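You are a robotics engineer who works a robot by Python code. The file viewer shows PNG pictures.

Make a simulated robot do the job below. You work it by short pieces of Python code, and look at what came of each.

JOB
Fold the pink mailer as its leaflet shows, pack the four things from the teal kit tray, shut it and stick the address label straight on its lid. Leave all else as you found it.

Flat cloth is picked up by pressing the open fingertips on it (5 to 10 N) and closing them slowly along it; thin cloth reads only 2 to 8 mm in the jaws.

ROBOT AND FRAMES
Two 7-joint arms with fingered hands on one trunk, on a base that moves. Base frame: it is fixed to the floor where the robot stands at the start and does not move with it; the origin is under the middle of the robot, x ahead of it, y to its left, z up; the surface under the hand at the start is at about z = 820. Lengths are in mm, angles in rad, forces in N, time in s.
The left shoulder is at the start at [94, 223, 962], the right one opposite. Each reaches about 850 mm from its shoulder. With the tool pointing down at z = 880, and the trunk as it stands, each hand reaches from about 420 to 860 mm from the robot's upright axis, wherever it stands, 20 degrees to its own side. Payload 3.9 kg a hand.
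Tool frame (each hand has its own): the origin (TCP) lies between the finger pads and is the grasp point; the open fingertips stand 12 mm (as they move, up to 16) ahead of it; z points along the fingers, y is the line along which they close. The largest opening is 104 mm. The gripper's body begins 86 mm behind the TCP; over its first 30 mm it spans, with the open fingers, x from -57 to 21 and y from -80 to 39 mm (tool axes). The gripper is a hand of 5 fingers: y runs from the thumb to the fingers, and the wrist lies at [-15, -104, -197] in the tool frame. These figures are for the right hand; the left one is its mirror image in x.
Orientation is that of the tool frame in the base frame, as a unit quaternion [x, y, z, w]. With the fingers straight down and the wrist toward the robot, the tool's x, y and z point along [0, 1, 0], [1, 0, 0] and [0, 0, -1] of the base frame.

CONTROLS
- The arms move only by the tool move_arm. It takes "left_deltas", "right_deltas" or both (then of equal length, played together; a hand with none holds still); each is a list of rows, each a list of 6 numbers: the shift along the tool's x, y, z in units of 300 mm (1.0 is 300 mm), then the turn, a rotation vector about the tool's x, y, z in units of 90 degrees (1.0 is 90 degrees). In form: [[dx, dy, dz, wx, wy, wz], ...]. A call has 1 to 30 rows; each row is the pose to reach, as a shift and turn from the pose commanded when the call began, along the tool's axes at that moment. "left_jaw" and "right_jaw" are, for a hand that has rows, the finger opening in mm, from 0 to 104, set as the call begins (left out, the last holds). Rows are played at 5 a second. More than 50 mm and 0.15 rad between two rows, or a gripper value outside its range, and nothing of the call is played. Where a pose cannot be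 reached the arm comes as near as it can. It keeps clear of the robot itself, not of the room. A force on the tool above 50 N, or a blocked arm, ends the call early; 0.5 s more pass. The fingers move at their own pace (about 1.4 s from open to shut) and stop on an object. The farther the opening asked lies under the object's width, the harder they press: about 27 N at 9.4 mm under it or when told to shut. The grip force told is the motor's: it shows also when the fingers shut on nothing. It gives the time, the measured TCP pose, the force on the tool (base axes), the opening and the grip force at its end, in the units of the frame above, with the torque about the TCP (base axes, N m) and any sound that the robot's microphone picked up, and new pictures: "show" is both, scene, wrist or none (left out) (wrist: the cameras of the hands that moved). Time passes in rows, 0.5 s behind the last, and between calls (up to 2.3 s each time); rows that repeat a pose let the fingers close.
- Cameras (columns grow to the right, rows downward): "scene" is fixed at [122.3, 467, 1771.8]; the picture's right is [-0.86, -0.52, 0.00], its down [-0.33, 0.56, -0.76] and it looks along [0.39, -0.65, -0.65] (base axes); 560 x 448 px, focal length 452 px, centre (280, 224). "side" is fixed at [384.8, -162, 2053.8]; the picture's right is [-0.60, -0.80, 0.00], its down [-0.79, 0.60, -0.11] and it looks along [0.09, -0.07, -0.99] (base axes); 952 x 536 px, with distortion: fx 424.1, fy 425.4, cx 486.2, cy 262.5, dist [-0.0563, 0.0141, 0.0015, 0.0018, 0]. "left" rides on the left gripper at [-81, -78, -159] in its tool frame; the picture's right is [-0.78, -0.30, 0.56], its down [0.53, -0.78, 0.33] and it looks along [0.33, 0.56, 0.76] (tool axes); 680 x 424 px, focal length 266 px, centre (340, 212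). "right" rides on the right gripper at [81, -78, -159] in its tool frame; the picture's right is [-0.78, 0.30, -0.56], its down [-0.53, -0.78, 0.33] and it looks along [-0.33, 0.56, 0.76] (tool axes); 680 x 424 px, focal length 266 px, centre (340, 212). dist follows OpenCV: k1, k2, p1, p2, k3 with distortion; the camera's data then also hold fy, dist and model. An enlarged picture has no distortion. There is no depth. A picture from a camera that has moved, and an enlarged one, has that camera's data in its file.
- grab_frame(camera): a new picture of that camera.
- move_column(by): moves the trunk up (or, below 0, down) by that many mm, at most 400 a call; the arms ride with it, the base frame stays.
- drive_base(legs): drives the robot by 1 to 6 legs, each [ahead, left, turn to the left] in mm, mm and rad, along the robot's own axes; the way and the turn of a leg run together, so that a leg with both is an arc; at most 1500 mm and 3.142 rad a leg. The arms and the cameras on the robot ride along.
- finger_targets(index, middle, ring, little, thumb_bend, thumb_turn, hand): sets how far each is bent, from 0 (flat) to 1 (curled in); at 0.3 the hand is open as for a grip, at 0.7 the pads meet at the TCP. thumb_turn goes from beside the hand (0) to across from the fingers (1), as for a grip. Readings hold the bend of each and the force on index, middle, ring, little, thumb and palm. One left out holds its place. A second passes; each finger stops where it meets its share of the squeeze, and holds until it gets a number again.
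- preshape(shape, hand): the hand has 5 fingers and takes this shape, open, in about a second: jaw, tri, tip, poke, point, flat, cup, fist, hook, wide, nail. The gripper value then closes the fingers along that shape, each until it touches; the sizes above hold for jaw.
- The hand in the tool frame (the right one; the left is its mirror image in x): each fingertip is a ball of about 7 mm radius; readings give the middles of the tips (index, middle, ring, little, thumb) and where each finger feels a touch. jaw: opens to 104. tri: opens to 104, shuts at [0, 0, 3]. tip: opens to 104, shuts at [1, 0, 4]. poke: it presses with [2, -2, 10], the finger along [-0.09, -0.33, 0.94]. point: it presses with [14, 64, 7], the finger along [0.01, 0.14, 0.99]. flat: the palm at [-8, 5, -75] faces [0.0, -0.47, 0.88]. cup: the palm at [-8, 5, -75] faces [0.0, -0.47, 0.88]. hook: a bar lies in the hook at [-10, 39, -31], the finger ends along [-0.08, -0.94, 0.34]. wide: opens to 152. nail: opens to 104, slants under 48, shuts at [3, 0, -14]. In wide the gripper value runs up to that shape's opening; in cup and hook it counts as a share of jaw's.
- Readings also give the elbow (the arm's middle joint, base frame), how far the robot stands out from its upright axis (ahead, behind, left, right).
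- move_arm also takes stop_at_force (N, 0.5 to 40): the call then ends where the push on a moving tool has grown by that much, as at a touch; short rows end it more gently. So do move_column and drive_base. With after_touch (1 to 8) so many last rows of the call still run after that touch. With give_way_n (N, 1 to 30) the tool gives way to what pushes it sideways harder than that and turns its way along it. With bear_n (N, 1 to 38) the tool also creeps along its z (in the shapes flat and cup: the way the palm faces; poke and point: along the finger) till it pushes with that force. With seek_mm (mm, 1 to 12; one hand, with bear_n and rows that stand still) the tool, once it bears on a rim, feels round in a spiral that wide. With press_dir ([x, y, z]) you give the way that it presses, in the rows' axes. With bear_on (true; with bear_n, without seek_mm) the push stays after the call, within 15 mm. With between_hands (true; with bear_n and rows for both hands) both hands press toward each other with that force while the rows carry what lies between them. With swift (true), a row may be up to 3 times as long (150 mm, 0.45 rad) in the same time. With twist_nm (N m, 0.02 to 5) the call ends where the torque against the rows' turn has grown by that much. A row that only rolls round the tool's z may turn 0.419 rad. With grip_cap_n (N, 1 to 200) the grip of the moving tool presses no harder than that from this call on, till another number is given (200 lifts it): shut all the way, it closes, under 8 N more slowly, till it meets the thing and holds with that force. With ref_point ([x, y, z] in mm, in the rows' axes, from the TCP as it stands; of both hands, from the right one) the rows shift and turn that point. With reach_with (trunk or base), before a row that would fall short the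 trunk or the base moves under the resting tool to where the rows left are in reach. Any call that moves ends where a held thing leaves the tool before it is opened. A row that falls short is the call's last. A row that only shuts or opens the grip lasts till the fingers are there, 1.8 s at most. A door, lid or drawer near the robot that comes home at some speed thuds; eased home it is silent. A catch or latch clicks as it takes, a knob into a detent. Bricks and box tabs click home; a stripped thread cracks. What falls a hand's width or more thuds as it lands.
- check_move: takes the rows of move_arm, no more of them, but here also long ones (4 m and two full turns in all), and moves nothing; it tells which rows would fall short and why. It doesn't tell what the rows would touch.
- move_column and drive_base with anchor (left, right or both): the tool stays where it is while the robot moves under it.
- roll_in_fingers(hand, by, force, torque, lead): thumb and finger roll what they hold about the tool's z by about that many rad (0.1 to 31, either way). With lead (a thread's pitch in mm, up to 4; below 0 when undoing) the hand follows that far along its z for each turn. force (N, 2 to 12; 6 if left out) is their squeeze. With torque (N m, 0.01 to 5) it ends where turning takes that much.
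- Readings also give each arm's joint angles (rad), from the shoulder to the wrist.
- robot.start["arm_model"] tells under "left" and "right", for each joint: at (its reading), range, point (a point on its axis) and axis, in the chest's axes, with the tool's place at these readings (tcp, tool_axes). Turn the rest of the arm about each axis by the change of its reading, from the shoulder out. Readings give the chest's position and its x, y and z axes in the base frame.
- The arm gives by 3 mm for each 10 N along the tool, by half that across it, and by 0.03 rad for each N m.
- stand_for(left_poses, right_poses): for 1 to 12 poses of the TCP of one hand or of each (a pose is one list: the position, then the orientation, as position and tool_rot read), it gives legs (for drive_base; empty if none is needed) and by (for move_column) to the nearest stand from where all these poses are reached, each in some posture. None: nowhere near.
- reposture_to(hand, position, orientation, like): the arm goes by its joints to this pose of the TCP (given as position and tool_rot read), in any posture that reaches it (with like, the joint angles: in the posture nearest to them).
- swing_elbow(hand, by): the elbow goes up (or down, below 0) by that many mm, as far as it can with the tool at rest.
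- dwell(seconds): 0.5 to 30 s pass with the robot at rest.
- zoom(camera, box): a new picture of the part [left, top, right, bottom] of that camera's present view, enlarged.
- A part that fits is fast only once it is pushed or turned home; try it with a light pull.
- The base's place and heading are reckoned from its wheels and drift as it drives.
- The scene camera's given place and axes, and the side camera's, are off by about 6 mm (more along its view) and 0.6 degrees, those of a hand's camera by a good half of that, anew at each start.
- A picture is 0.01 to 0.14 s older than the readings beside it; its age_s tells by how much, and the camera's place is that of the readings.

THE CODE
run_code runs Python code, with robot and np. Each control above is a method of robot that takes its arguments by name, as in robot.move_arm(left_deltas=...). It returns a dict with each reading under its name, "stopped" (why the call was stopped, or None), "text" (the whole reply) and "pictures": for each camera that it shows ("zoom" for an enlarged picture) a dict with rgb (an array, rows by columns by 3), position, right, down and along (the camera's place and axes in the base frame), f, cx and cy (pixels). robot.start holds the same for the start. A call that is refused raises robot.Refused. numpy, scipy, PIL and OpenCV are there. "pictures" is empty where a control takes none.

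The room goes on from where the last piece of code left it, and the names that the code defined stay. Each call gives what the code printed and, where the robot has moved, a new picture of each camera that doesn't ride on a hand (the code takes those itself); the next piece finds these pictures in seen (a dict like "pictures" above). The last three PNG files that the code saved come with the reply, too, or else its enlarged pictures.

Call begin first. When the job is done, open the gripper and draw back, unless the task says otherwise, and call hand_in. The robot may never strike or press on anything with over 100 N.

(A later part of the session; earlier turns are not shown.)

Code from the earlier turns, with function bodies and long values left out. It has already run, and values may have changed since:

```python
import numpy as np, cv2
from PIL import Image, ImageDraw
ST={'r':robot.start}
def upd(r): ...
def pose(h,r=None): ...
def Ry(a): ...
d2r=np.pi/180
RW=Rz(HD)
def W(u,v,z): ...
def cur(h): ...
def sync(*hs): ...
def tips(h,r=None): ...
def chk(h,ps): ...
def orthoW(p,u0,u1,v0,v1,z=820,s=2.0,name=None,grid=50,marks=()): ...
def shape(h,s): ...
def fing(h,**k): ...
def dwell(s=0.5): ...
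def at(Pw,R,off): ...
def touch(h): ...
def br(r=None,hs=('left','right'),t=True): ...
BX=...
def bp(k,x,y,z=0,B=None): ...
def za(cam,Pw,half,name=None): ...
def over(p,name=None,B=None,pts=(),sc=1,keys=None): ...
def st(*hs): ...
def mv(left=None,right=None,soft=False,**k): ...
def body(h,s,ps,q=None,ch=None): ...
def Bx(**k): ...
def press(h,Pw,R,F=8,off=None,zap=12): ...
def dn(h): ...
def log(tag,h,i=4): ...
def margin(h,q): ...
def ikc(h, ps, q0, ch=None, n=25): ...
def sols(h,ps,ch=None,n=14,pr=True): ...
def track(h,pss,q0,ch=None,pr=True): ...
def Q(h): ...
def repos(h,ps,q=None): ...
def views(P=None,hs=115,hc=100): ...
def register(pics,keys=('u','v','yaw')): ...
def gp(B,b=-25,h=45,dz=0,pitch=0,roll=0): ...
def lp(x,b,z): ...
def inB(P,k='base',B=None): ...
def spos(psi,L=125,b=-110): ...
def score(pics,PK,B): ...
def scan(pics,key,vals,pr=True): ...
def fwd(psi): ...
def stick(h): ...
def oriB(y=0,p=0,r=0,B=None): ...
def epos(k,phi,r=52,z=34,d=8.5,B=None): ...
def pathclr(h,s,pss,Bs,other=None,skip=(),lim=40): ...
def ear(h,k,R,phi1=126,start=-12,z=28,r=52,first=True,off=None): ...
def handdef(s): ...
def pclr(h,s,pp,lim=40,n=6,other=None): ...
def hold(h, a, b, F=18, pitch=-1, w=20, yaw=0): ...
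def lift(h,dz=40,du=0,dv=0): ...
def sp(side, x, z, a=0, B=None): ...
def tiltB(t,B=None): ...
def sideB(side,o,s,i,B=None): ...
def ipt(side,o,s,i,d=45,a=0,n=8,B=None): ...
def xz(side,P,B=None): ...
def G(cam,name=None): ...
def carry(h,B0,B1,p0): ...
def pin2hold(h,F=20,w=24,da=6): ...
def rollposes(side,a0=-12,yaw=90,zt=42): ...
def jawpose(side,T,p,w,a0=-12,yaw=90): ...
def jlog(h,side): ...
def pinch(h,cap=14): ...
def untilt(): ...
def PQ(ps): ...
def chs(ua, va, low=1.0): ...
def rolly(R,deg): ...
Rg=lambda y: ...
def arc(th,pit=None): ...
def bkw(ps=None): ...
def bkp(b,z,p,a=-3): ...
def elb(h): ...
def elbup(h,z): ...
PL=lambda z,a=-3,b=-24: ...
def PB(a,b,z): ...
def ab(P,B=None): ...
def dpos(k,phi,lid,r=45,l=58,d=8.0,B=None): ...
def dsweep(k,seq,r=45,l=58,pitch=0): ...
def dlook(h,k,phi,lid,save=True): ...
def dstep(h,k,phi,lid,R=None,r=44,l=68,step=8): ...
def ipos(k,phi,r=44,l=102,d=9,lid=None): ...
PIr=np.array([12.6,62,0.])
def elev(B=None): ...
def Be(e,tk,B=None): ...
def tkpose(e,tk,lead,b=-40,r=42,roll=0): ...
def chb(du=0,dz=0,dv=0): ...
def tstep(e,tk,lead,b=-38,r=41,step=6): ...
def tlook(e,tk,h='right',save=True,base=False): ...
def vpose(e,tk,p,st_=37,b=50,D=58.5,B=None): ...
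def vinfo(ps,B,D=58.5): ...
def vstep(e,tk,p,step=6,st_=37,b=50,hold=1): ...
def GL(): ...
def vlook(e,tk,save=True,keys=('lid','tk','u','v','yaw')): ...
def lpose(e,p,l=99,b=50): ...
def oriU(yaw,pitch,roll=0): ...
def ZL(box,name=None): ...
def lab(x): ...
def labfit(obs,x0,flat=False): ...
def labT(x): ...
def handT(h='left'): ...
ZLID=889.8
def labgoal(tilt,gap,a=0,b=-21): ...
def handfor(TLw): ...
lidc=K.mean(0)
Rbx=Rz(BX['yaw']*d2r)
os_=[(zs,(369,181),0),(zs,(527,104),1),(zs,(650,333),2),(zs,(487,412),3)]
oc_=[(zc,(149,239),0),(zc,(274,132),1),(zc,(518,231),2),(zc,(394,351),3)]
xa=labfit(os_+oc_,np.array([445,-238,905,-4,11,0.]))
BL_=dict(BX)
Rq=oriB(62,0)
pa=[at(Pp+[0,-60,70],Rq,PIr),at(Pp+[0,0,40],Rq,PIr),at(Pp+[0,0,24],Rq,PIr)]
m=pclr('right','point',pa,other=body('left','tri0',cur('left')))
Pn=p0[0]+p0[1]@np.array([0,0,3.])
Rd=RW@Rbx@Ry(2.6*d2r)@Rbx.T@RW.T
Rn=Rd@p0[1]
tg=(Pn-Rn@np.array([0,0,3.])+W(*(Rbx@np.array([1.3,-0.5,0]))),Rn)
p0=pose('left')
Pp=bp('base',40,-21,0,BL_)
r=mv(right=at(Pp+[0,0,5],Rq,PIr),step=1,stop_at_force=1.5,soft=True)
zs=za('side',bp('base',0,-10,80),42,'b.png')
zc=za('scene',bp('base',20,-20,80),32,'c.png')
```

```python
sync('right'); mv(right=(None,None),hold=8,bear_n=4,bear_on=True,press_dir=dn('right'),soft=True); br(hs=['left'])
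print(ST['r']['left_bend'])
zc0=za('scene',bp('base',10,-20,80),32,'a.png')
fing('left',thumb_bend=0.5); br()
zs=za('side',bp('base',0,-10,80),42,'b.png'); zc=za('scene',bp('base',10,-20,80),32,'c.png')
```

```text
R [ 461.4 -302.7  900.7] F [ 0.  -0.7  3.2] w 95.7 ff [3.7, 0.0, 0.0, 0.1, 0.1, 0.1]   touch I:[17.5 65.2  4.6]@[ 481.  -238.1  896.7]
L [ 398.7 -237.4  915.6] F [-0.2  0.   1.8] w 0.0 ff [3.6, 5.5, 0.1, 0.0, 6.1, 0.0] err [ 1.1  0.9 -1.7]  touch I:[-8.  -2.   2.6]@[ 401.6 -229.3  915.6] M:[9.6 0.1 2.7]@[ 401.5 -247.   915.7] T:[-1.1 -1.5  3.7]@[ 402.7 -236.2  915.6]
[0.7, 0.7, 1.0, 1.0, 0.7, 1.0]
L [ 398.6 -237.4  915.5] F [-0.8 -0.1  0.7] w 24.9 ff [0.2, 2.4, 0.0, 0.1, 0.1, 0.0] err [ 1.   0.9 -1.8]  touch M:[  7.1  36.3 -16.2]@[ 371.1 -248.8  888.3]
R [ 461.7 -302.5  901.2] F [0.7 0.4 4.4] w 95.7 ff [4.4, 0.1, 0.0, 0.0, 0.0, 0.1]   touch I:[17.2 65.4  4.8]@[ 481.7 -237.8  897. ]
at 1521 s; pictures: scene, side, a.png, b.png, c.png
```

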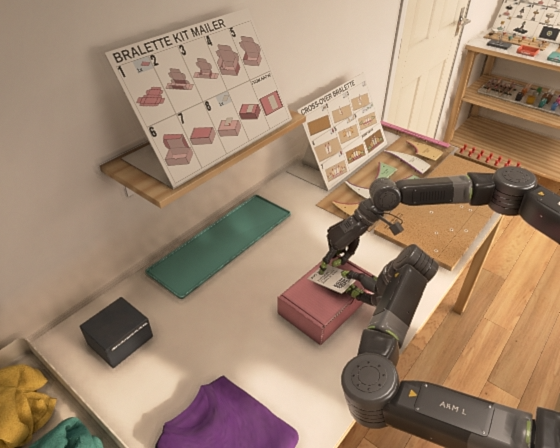

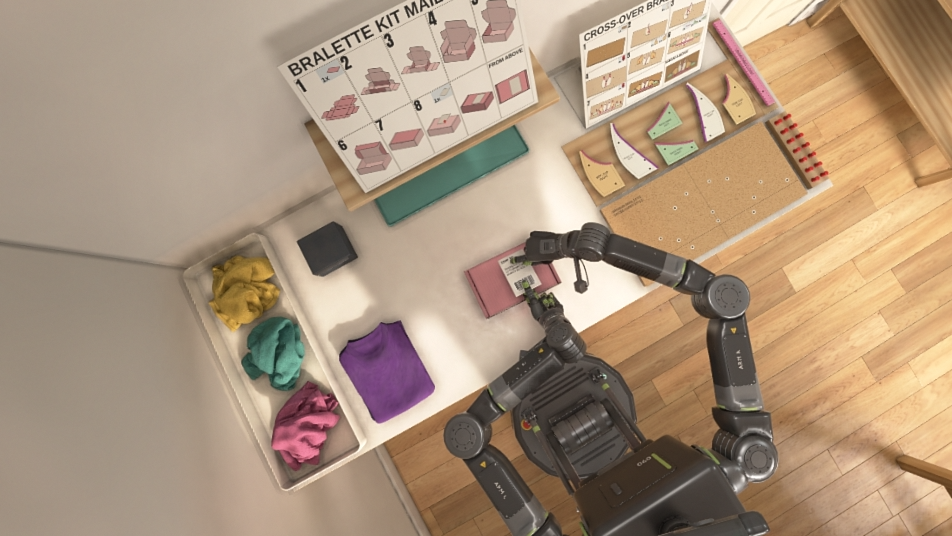

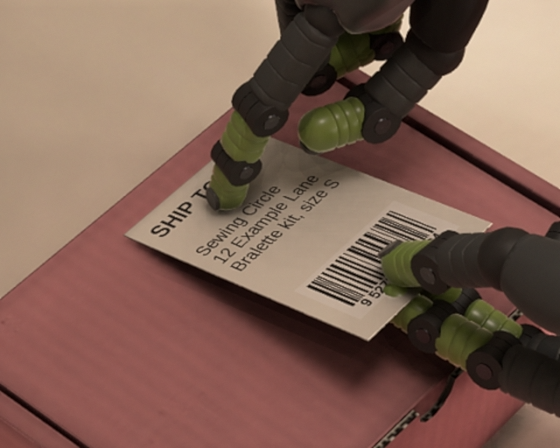

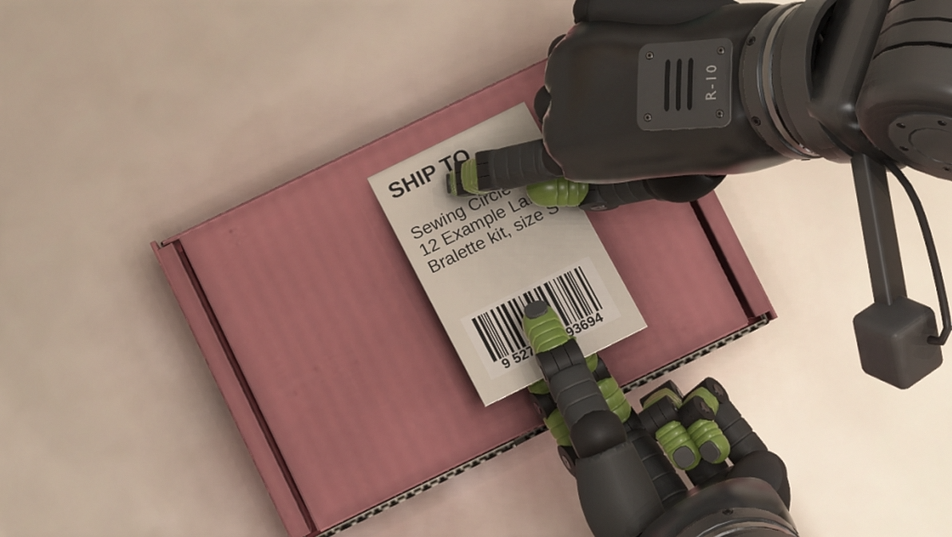

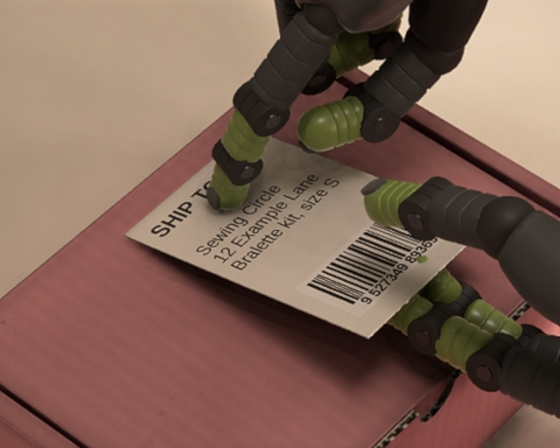

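```python
sync('left'); p0=pose('left')
mv(left=(p0[0]+W(*(Rbx@np.array([-7,0,0.5]))),None),step=1.5,hold=1,soft=True); br(hs=['right'])
zs=za('side',bp('base',0,-10,80),42,'a.png')
mv(left=(p0[0]+W(*(Rbx@np.array([-26,0,0.]))),None),step=2,hold=2,soft=True); dwell(1); br()
zs=za('side',bp('base',0,-10,80),42,'b.png'); zc=za('scene',bp('base',10,-20,80),32,'c.png')
```

```text
L [ 391.1 -238.2  914.7] F [ 0.3 -0.2 -0.5] w 24.3 ff [0.3, 0.5, 0.0, 0.1, 0.0, 0.1] err [-0.6 -1.2 -1.3]  touch I:[-8.2 -2.7  2.5]@[ 394.  -229.7  915.3] M:[10.3  0.3  2.9]@[ 394.  -248.4  914.7]
R [ 461.6 -302.9  900.8] F [1.1 0.6 4.1] w 0.0 ff [3.6, 0.0, 0.0, 0.1, 0.0, 0.1]   touch I:[16.  64.   4.5]@[ 481.9 -240.1  896.9]
L [ 372.2 -236.5  914.7] F [-0.1  0.   0.3] w 24.3 ff [0.0, 0.0, 0.0, 0.0, 0.0, 0.0] err [-0.5 -0.8 -0.8] 
L [ 372.  -236.7  914.9] F [-0.  -0.3 -0.2] w 24.3 ff [0.1, 0.0, 0.0, 0.1, 0.1, 0.1] err [-0.7 -1.  -0.6] 
R [ 461.5 -304.9  895.4] F [-0.7 -0.8  3.1] w 0.0 ff [3.5, 0.0, 0.0, 0.1, 0.0, 0.1]   touch I:[13.9 63.7  4.9]@[ 483.3 -243.5  890.9]
at 1526 s; pictures: scene, side, a.png, b.png, c.png
```

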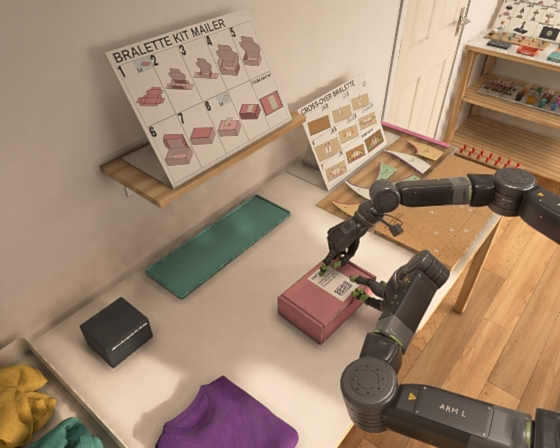

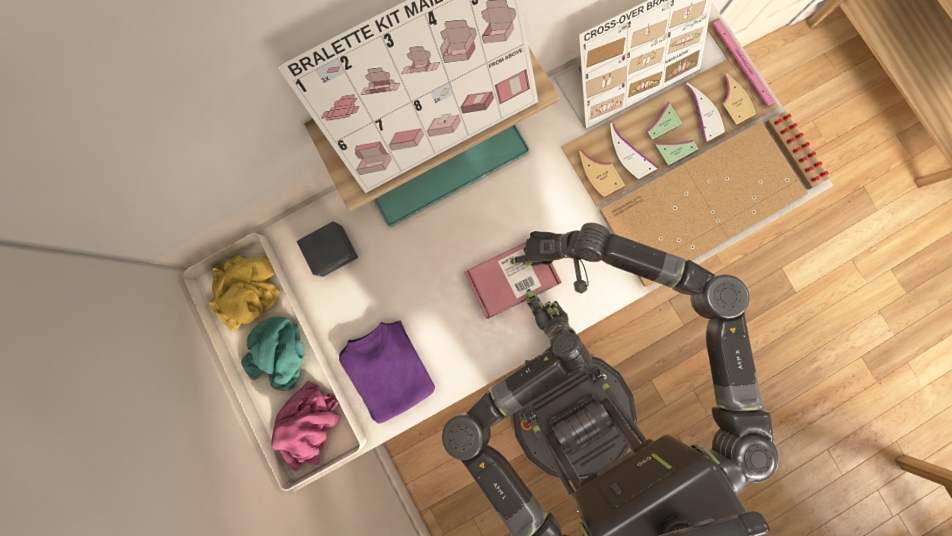

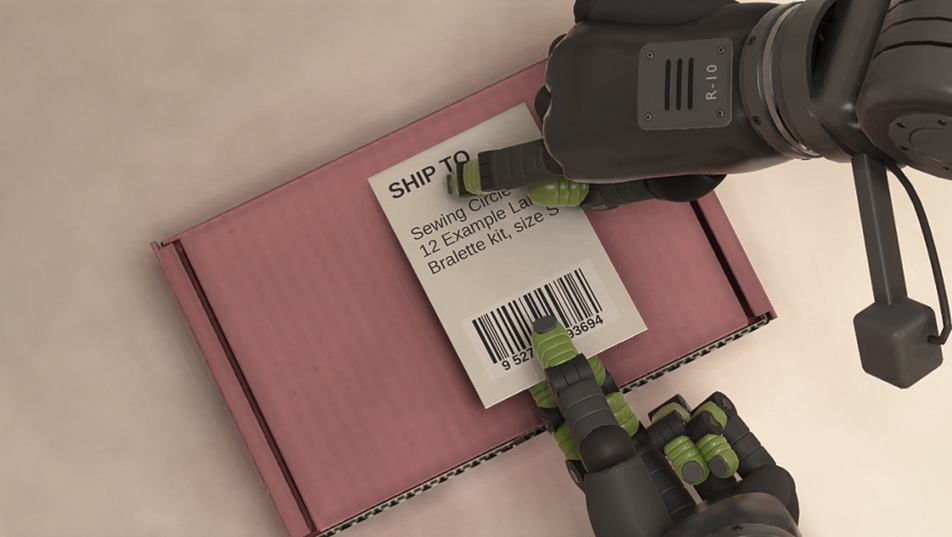

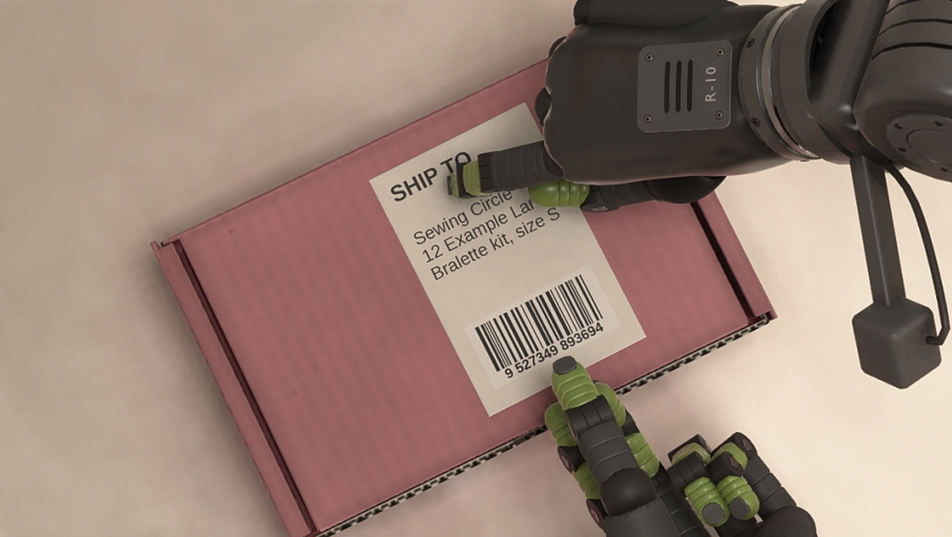

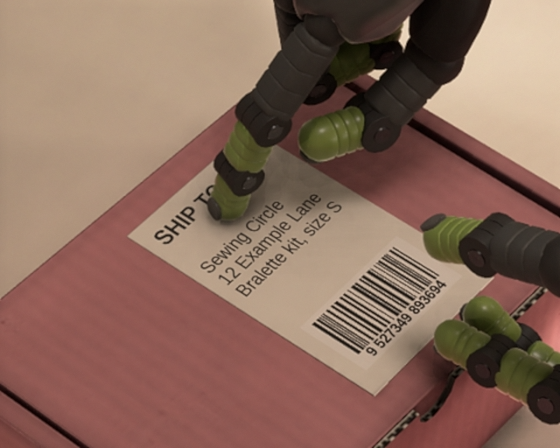

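```python
sync('left'); p0=pose('left')
mv(left=[(p0[0]+W(-15,0,25),None),(p0[0]+W(10,120,90),None),(p0[0]+W(60,280,100),None)],step=20,grip_cap_n=200,soft=True); print(elb('left'))
sync('right'); mv(right=(None,None),hold=10,bear_n=9,press_dir=dn('right'),soft=True)
def dab(a,b,F=9):
    sync('right'); p0=pose('right'); Pp=bp('base',a,b,0,BL_); Pp[2]=ZLID
    mv(right=[(p0[0]+[0,0,8],None),(p0[0]+[0,0,14],None),at(Pp+[0,0,19],Rq,PIr)],step=10,hold=1,quiet=True,soft=True)
    import io,contextlib
    with contextlib.redirect_stdout(io.StringIO()): mv(right=at(Pp+[0,0,0],Rq,PIr),step=2,stop_at_force=2,quiet=True,soft=True)
    sync('right'); mv(right=(None,None),hold=9,bear_n=F,press_dir=dn('right'),quiet=True,soft=True)
    log((a,b),'right',0); print('     at',ab(touch('right')[0],BL_) if touch('right') and touch('right')[0] is not None else None)
dab(0,-21); dab(-38,-21)
lift('right',30)
zs=za('side',bp('base',0,-10,80),42,'b.png'); zc=za('scene',bp('base',0,0,70),50,'c.png')
```

```text
L [ 435.6   41.9 1014.9] F [-0.8 -0.4  0.6] w 23.3 ff [0.0, 0.0, 0.0, 0.1, 0.0, 0.0] err [ 3.6 -1.4  0. ] 
[  81.2  252.8 1104.9]
R [ 461.6 -303.1  893.5] F [-1.2 -2.6  7.9] w 96.3 ff [8.4, 0.0, 0.0, 0.0, 0.0, 0.0]   touch I:[14.7 66.3  5.6]@[ 484.3 -239.   889.2]
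(0, -21) [ 442.  -237.6  895.7] F [-1.3 -1.8  7.6] [8.7, 0.0, 0.0, 0.0, 0.0, 0.0] | other [-0.1  0.2 -0.1] [('I', [14.0, 67.2, 4.1])]
     at [  0.9 -13.4  70.1]
(-38, -21) [ 403.4 -239.3  894.1] F [-1.4 -2.2  7.4] [8.5, 0.0, 0.1, 0.0, 0.1, 0.0] | other [ 0.  -0.1  0.1] [('I', [14.7, 66.7, 5.1])]
     at [-38.3 -17.8  67.5]
at 1547 s; pictures: scene, side, b.png, c.png
```

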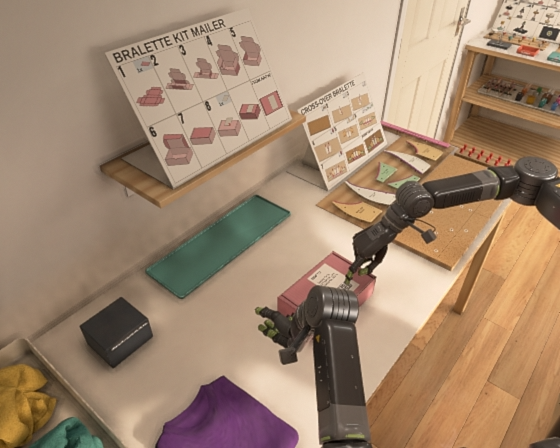

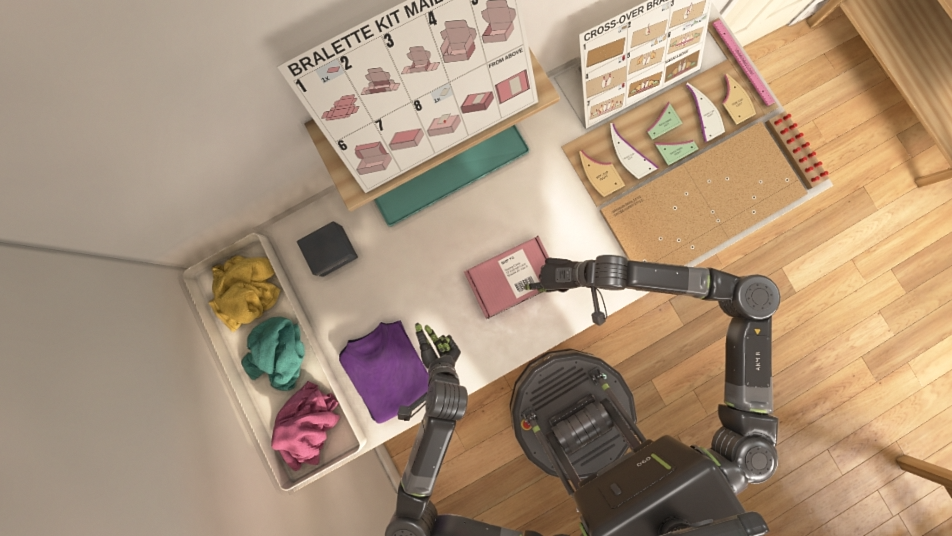

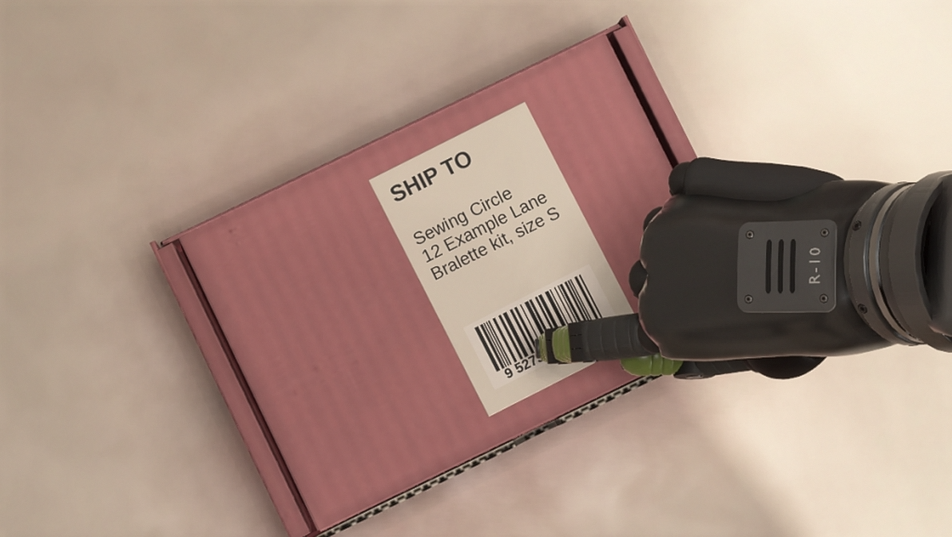

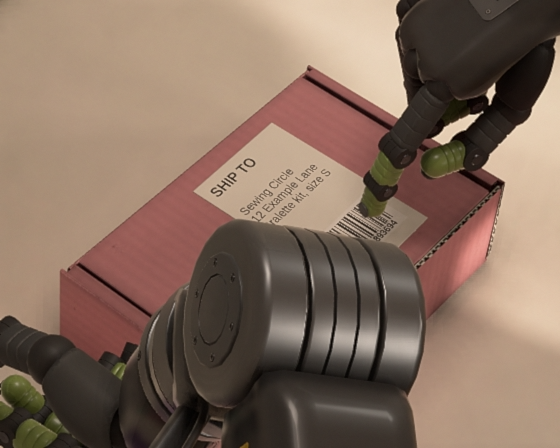

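```python
for a,b in ((-44,2),(-44,-50),(0,-50),(44,-50),(44,2),(0,2)): dab(a,b)
dab(0,-25,F=13)
lift('right',35)
mv(right=at(bp('base',0,-240,190),oriB(45,0),PIr),step=25); st('right')
zs=za('side',bp('base',0,-10,80),42,'b.png'); zc=za('scene',bp('base',0,0,70),50,'c.png'); G('right','a.png');
```

```text
(-44, 2) [ 401.4 -213.4  894.7] F [-1.  -1.3  6.9] [8.7, 0.0, 0.0, 0.1, 0.0, 0.0] | other [-0.1  0.1  0. ] [('I', [12.4, 67.1, 4.6])]
     at [-39.9   7.3  68.7]
(-44, -50) [ 394.8 -265.2  895. ] F [-1.6 -1.3  7.1] [8.8, 0.0, 0.0, 0.0, 0.1, 0.0] | other [ 0.  -0.1 -0.1] [('I', [13.7, 68.1, 5.5])]
     at [-43.9 -43.6  66.9]
(0, -50) [ 441.  -271.1  896.6] F [-1.5 -2.   7.1] [8.9, 0.0, 0.1, 0.1, 0.1, 0.0] | other [ 0.1  0.1 -0.1] [('I', [15.3, 67.3, 4.2])]
     at [  0.5 -45.3  69.4]
(44, -50) [ 484.7 -270.4  895.7] F [-1.5 -1.7  7.4] [8.4, 0.0, 0.0, 0.0, 0.0, 0.1] | other [ 0.2 -0.   0.2] [('I', [15.6, 66.8, 4.6])]
     at [ 43.2 -43.6  69.4]
(44, 2) [ 487.2 -221.3  895.1] F [-0.5 -2.   7. ] [9.5, 0.0, 0.1, 0.1, 0.0, 0.0] | other [ 0.2  0.2 -0.1] [('I', [14.9, 67.2, 4.3])]
     at [43.7  6.8 69.6]
(0, 2) [ 443.6 -217.   895.8] F [-1.2 -1.9  7. ] [8.9, 0.0, 0.1, 0.0, 0.0, 0.0] | other [ 0.   0.  -0.1] [('I', [13.8, 66.8, 4.7])]
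     at [ 1.1  7.  68.5]
(0, -25) [ 439.8 -243.9  896.3] F [-1.7 -3.2 10. ] [12.3, 0.0, 0.0, 0.0, 0.0, 0.0] | other [-0.1  0.1  0.1] [('I', [15.5, 67.0, 4.7])]
     at [ -2.3 -19.3  69.7]
R [ 390.3 -507.5 1011.1] F [ 0.7 -0.2  0.4] w 96.2 ff [0.1, 0.1, 0.0, 0.0, 0.0, 0.0] err [-0.6 -0.6 -0.4]
at 1595 s; pictures: scene, side, b.png, c.png, a.png
```

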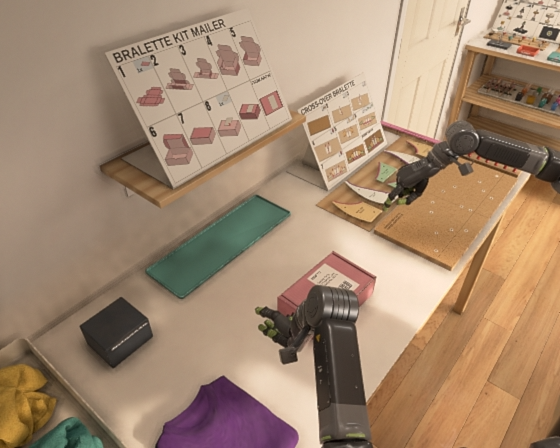

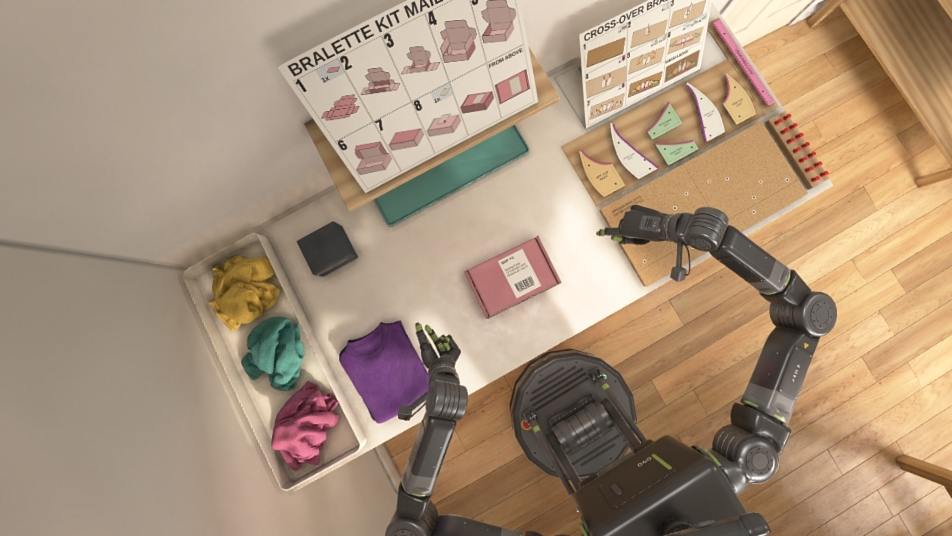

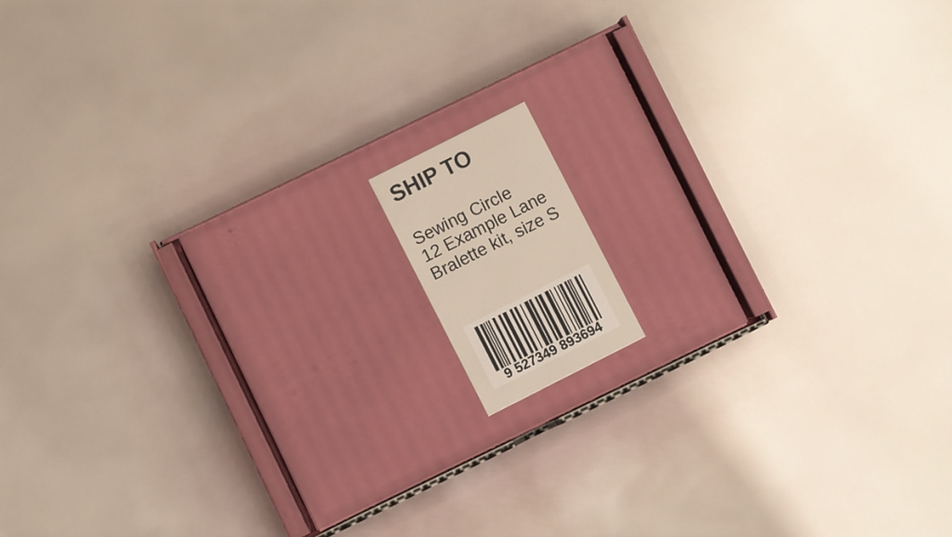

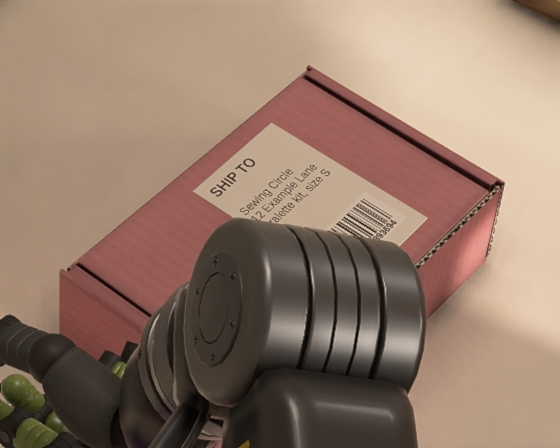

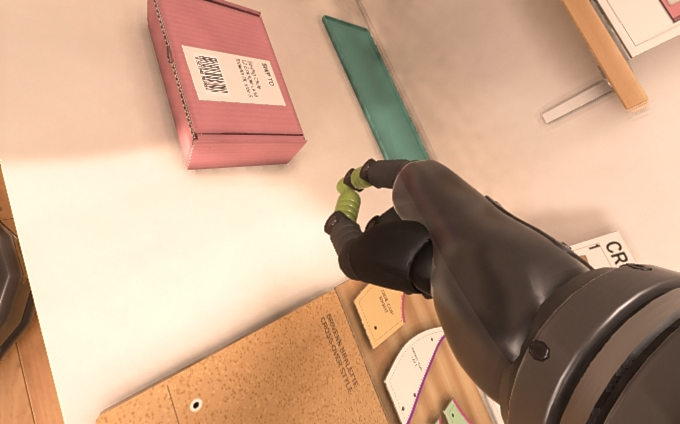

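```python
Rw=oriB(25,8)
def lp(a,b,h): 
    Pp=bp('base',a,b,0,BL_); Pp[2]=ZLID+h; return at(Pp,Rw,PIr)
m=pclr('right','point',[lp(46,-60,70),lp(46,-21,20)],other=body('left','tri24',cur('left'))); assert m>5
mv(right=[lp(46,-60,70),lp(46,-21,30)],step=25); st('right')
def down_at(a,b,F=6):
    mv(right=lp(a,b,18),step=10,hold=1,quiet=True)
    mv(right=lp(a,b,0),step=2,stop_at_force=2,quiet=True,soft=True); sync('right')
    mv(right=(None,None),hold=5,bear_n=F,press_dir=dn('right'),quiet=True,soft=True)
def rub(da,F=6):
    sync('right'); p0=pose('right')
    mv(right=(p0[0]+W(*(Rbx@np.array([da,0,0.]))),None),step=5,bear_n=F,press_dir=dn('right'),quiet=True,soft=True); log('rub','right',0); print('    ',ab(tips('right')[0],BL_))
down_at(46,-21); rub(-22)
zs=za('side',bp('base',0,-10,80),42,'b.png')
```

```text
right clear [(99,), (245.3, 'cam', 'palm'), (12.4, 'lid', 'I'), (200.0, 'cam', 'palm')]
R [ 437.4 -277.8  909.7] F [ 0.4 -0.7  0.2] w 96.2 ff [0.0, 0.0, 0.0, 0.0, 0.0, 0.1] err [ 1.1  0.8 -1.5] 
R [ 434.6 -278.3  887.4] F [-0.8  0.2  1.9] w 0.0 ff [1.8, 0.1, 0.0, 0.0, 0.1, 0.0]   touch I:[13.5 62.5  5.4]@[ 488.  -242.9  890.9]
  STOP: stopped in row 9 (right hand): the force on the tool changed by as much as was asked; the commanded pose now l
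rub [ 470.3 -240.4  895.5] F [2.  0.3 5.6] [5.5, 0.1, 0.1, 0.1, 0.0, 0.1] | other [-0.1 -0.5  0.7] [('I', [13.2, 63.7, 3.7])]
     [ 27.1 -18.1  74. ]
at 1606 s; pictures: scene, side, b.png
```

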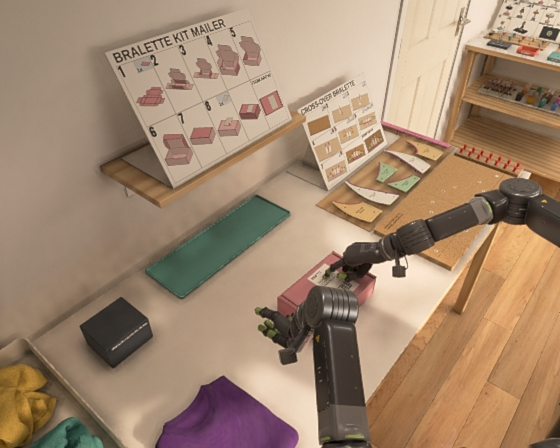

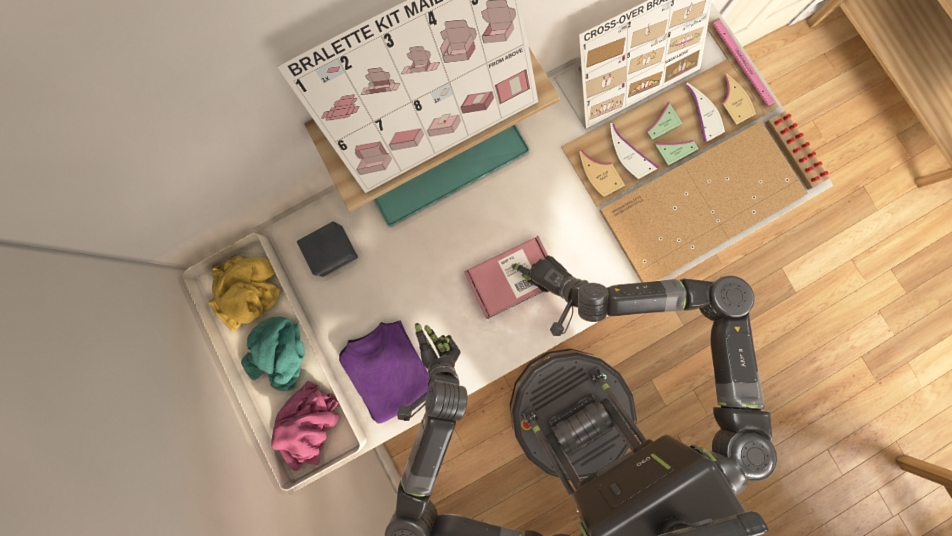

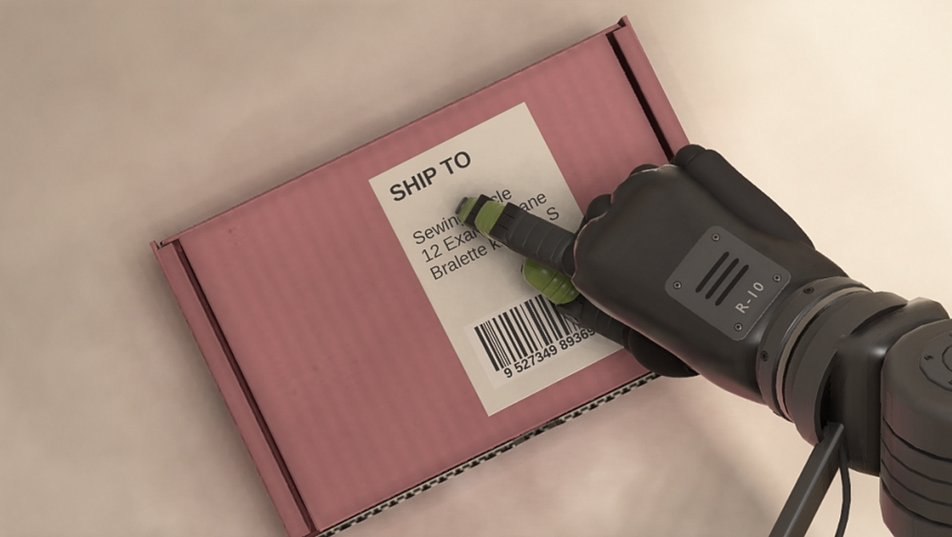

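```python
rub(-73)
for b in (3,-48):
    lift('right',18); mv(right=lp(46,b,24),step=20,quiet=True); st('right'); down_at(46,b); rub(-94)
lift('right',40)
mv(right=at(bp('base',-20,-240,200),oriB(25,5),PIr),step=25); st('right')
shape('right','jaw'); shape('left','jaw'); mv(left=(None,None),right=(None,None),lj=100,rj=100,hold=8,quiet=True)
p0=cur('left'); mv(left=(p0[0]+W(-20,60,30),None),step=20); print(elb('left'))
zs=za('side',bp('base',0,-5,70),42,'b.png'); z0=za('scene',bp('base',-65,-95,65),14); zc=za('scene',bp('base',0,0,60),52,'c.png')
```

```text
rub [ 395.5 -237.2  895.8] F [1.1 0.7 5.2] [5.2, 0.1, 0.0, 0.0, 0.0, 0.1] | other [-0.4  0.3 -0.9] [('I', [13.5, 60.7, 5.2])]
     [-47.7 -20.   74.3]
R [ 440.5 -255.4  887.6] F [-0.3 -0.9  1.6] w 0.0 ff [1.9, 0.0, 0.0, 0.0, 0.1, 0.0]   touch I:[14.1 62.4  5.5]@[ 493.9 -219.9  891. ]
  STOP: stopped in row 9 (right hand): the force on the tool changed by as much as was asked; the commanded pose now l
rub [ 398.8 -215.   894. ] F [ 3.1 -0.1  6.8] [6.0, 0.0, 0.0, 0.0, 0.0, 0.1] | other [ 0.  -0.2 -0.7] [('I', [13.9, 61.1, 5.1])]
     [-45.9   2.4  72.5]
R [ 434.4 -303.   888.4] F [-0.3  0.5  1.5] w 0.1 ff [1.3, 0.1, 0.0, 0.0, 0.0, 0.0]   touch I:[14.2 62.2  5.3]@[ 487.4 -267.3  891.7]
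  STOP: stopped in row 9 (right hand): the force on the tool changed by as much as was asked; the commanded pose now l
rub [ 392.8 -263.5  895.2] F [1.5 0.3 5.6] [5.6, 0.0, 0.0, 0.0, 0.0, 0.0] | other [-0.1 -0.1 -0.2] [('I', [13.7, 60.5, 4.4])]
     [-48.6 -46.4  73.7]
R [ 353.7 -488.4 1015. ] F [-0.8  0.6 -0.2] w 0.0 ff [0.1, 0.0, 0.0, 0.1, 0.1, 0.0] err [-2.5  1.  -1.1] 
L [ 414.2  103.9 1043.7] F [-1.2  0.2  0.8] w 96.9 ff [0.0, 0.1, 0.0, 0.1, 0.0, 0.0] err [ 2.2  0.6 -1.2] 
[  40.5  280.1 1117.8]
at 1647 s; pictures: scene, side, b.png, c.png
```

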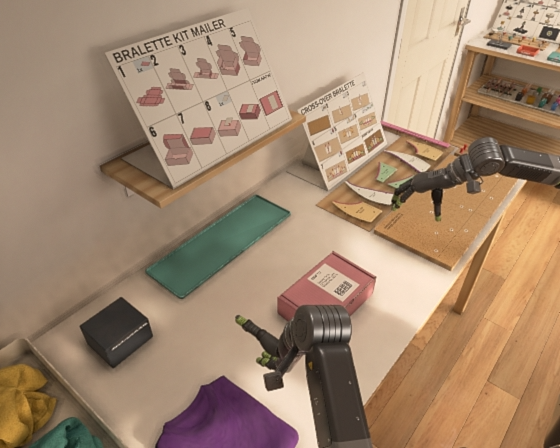

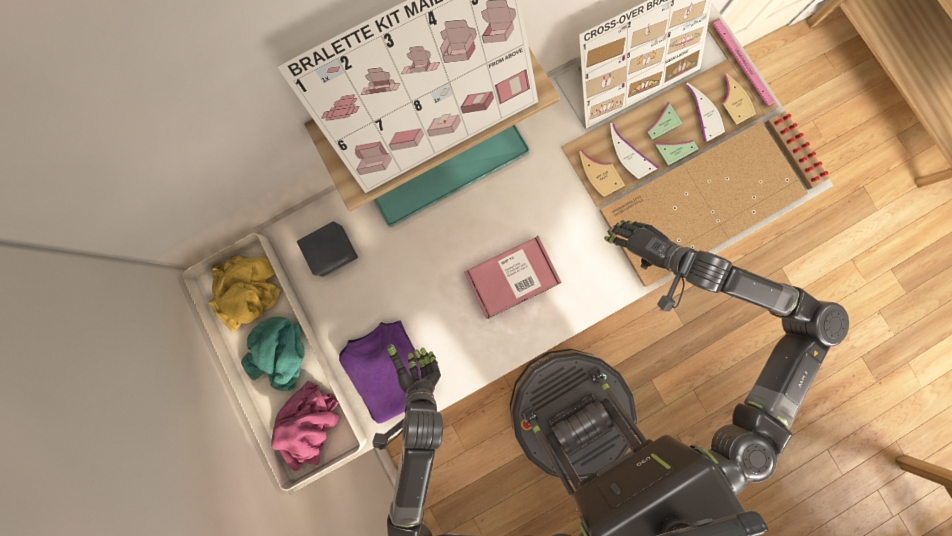

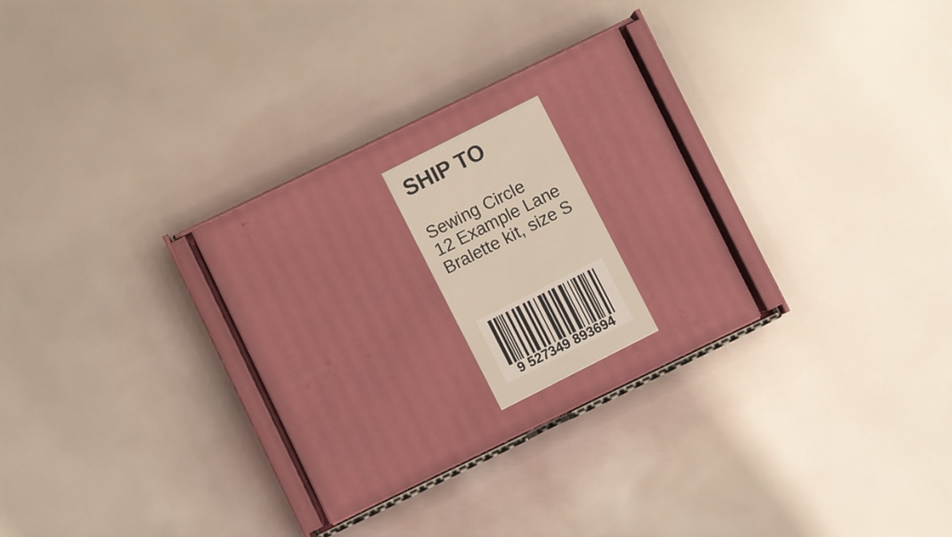

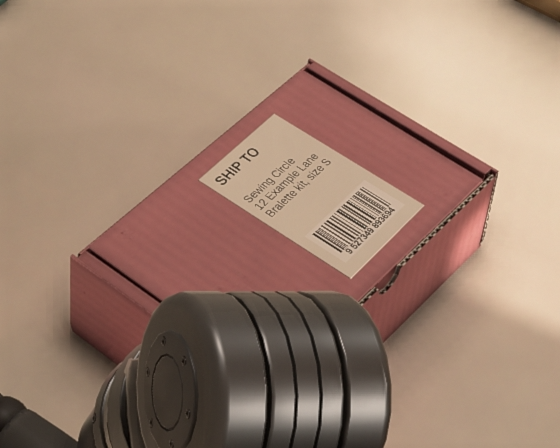

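```python
r=upd(robot.drive_base(legs=[[-130,0,0]])); sync(); br()
dwell(30)
z1=za('scene',bp('base',-65,-95,65),14); z2=za('scene',bp('base',-65,95,65),14)
Image.fromarray(np.hstack([z0['rgb'],z1['rgb'],z2['rgb']]).astype(np.uint8)).save('a.png')
zs=za('side',bp('base',0,-5,65),45)
im=orthoW(zs,350,540,-360,-80,z=890,s=4,name='b.png',grid=0)
g=im.astype(np.float32); white=(g[...,1]>150)&(abs(g[...,0]-g[...,1])<35)
pink=((g[...,0]-g[...,1])>30)
from scipy import ndimage as ndi
boxm=ndi.binary_fill_holes(ndi.binary_closing(pink,iterations=6)); lb,n=ndi.label(boxm); boxm=lb==np.argmax(np.bincount(lb.ravel())[1:])+1
lm=ndi.binary_fill_holes(ndi.binary_opening(boxm&~pink,iterations=8)); lb,n=ndi.label(lm); lm=lb==np.argmax(np.bincount(lb.ravel())[1:])+1
for nme,m_ in (('box',boxm),('label',lm)):
    rc=cv2.minAreaRect(np.argwhere(m_)[:,::-1].astype(np.float32)); print(nme,np.array(rc[0])/4,np.array(rc[1])/4,round(rc[2],2))
a0=robot.start['pictures']['side']['rgb']; a1=G('side')['rgb']
Image.fromarray(np.vstack([a0,a1]).astype(np.uint8)).save('c.png')
```

```text
L [ 289.6  100.1 1044.1] F [ 0.2 -0.3  0.1] w 96.9 ff [0.1, 0.0, 0.0, 0.0, 0.0, 0.0]  
R [ 230.6 -492.4 1016.1] F [-0.   0.3  0.1] w 97.6 ff [0.0, 0.0, 0.0, 0.0, 0.1, 0.0]  
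box [140.  95.] [231.2 146.9] 3.89
label [161.1  96.4] [ 76.  114.1] 2.88
at 1678 s; pictures: scene, side, a.png, b.png, c.png
```

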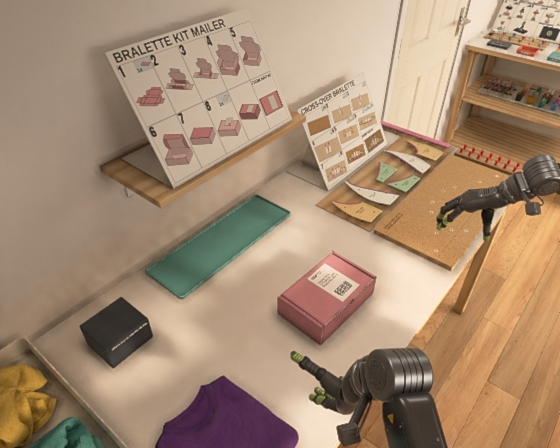

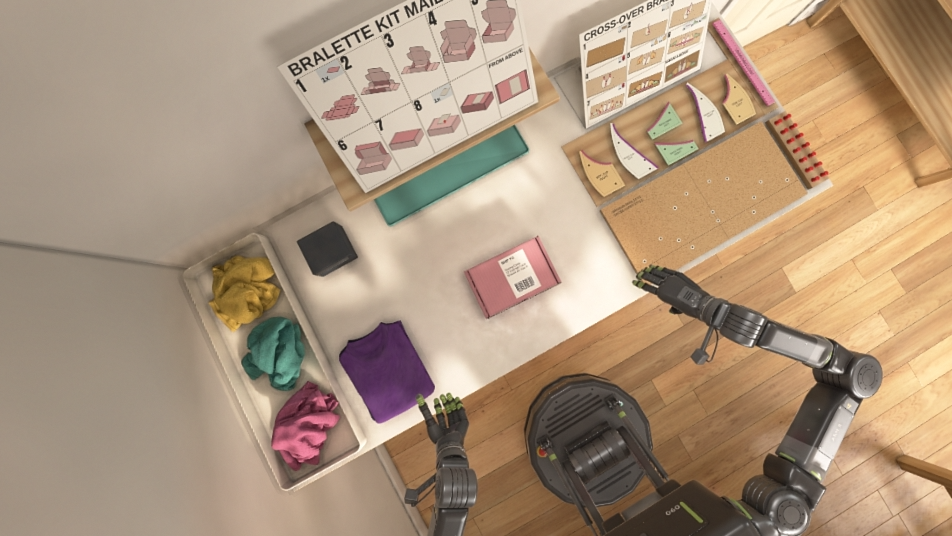

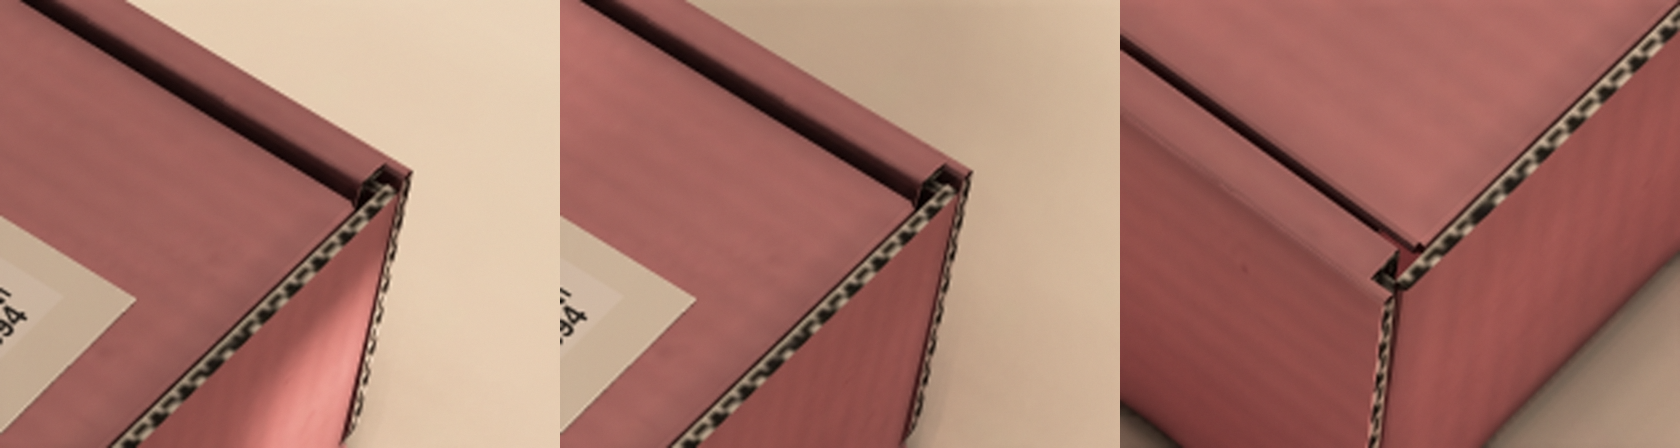

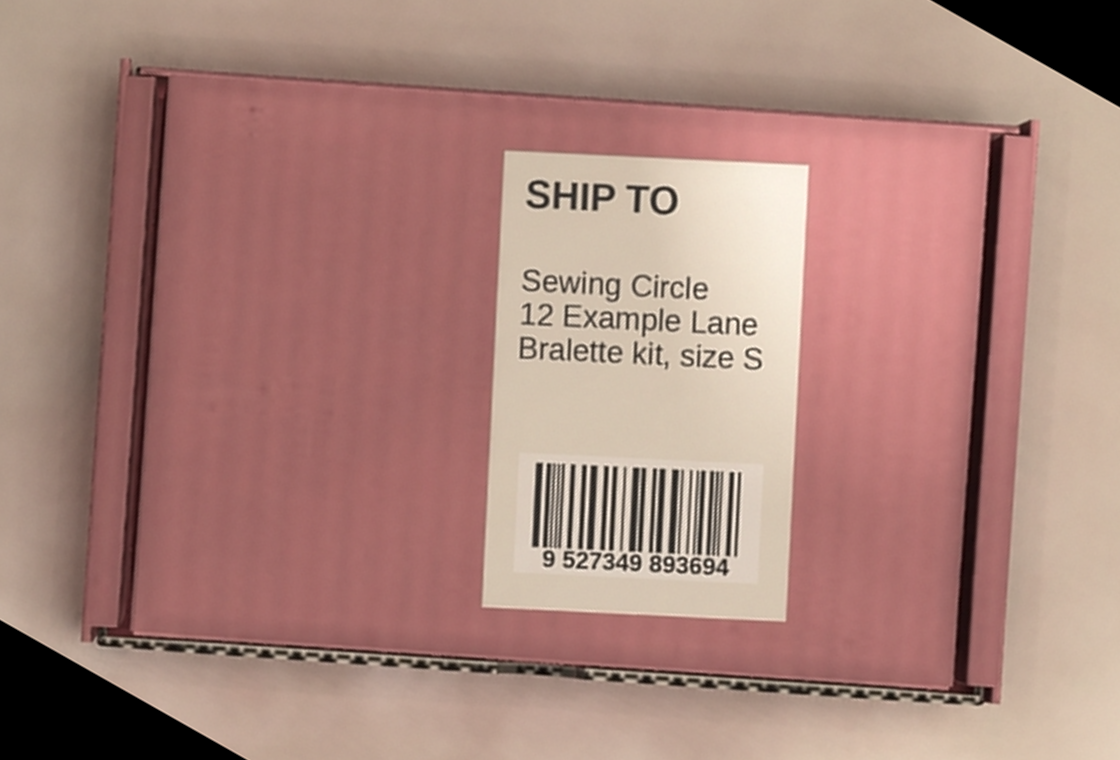

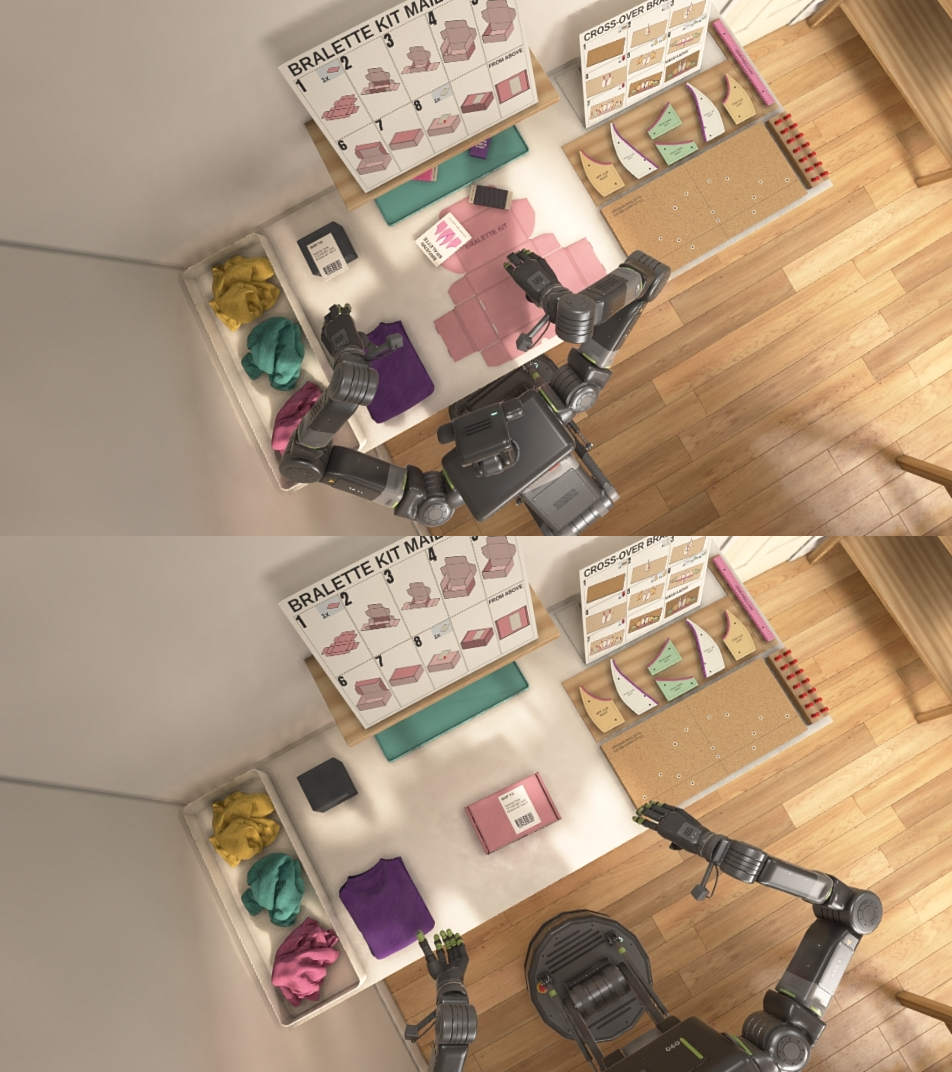

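Request:
hand_in()

```text
Handed in.
```

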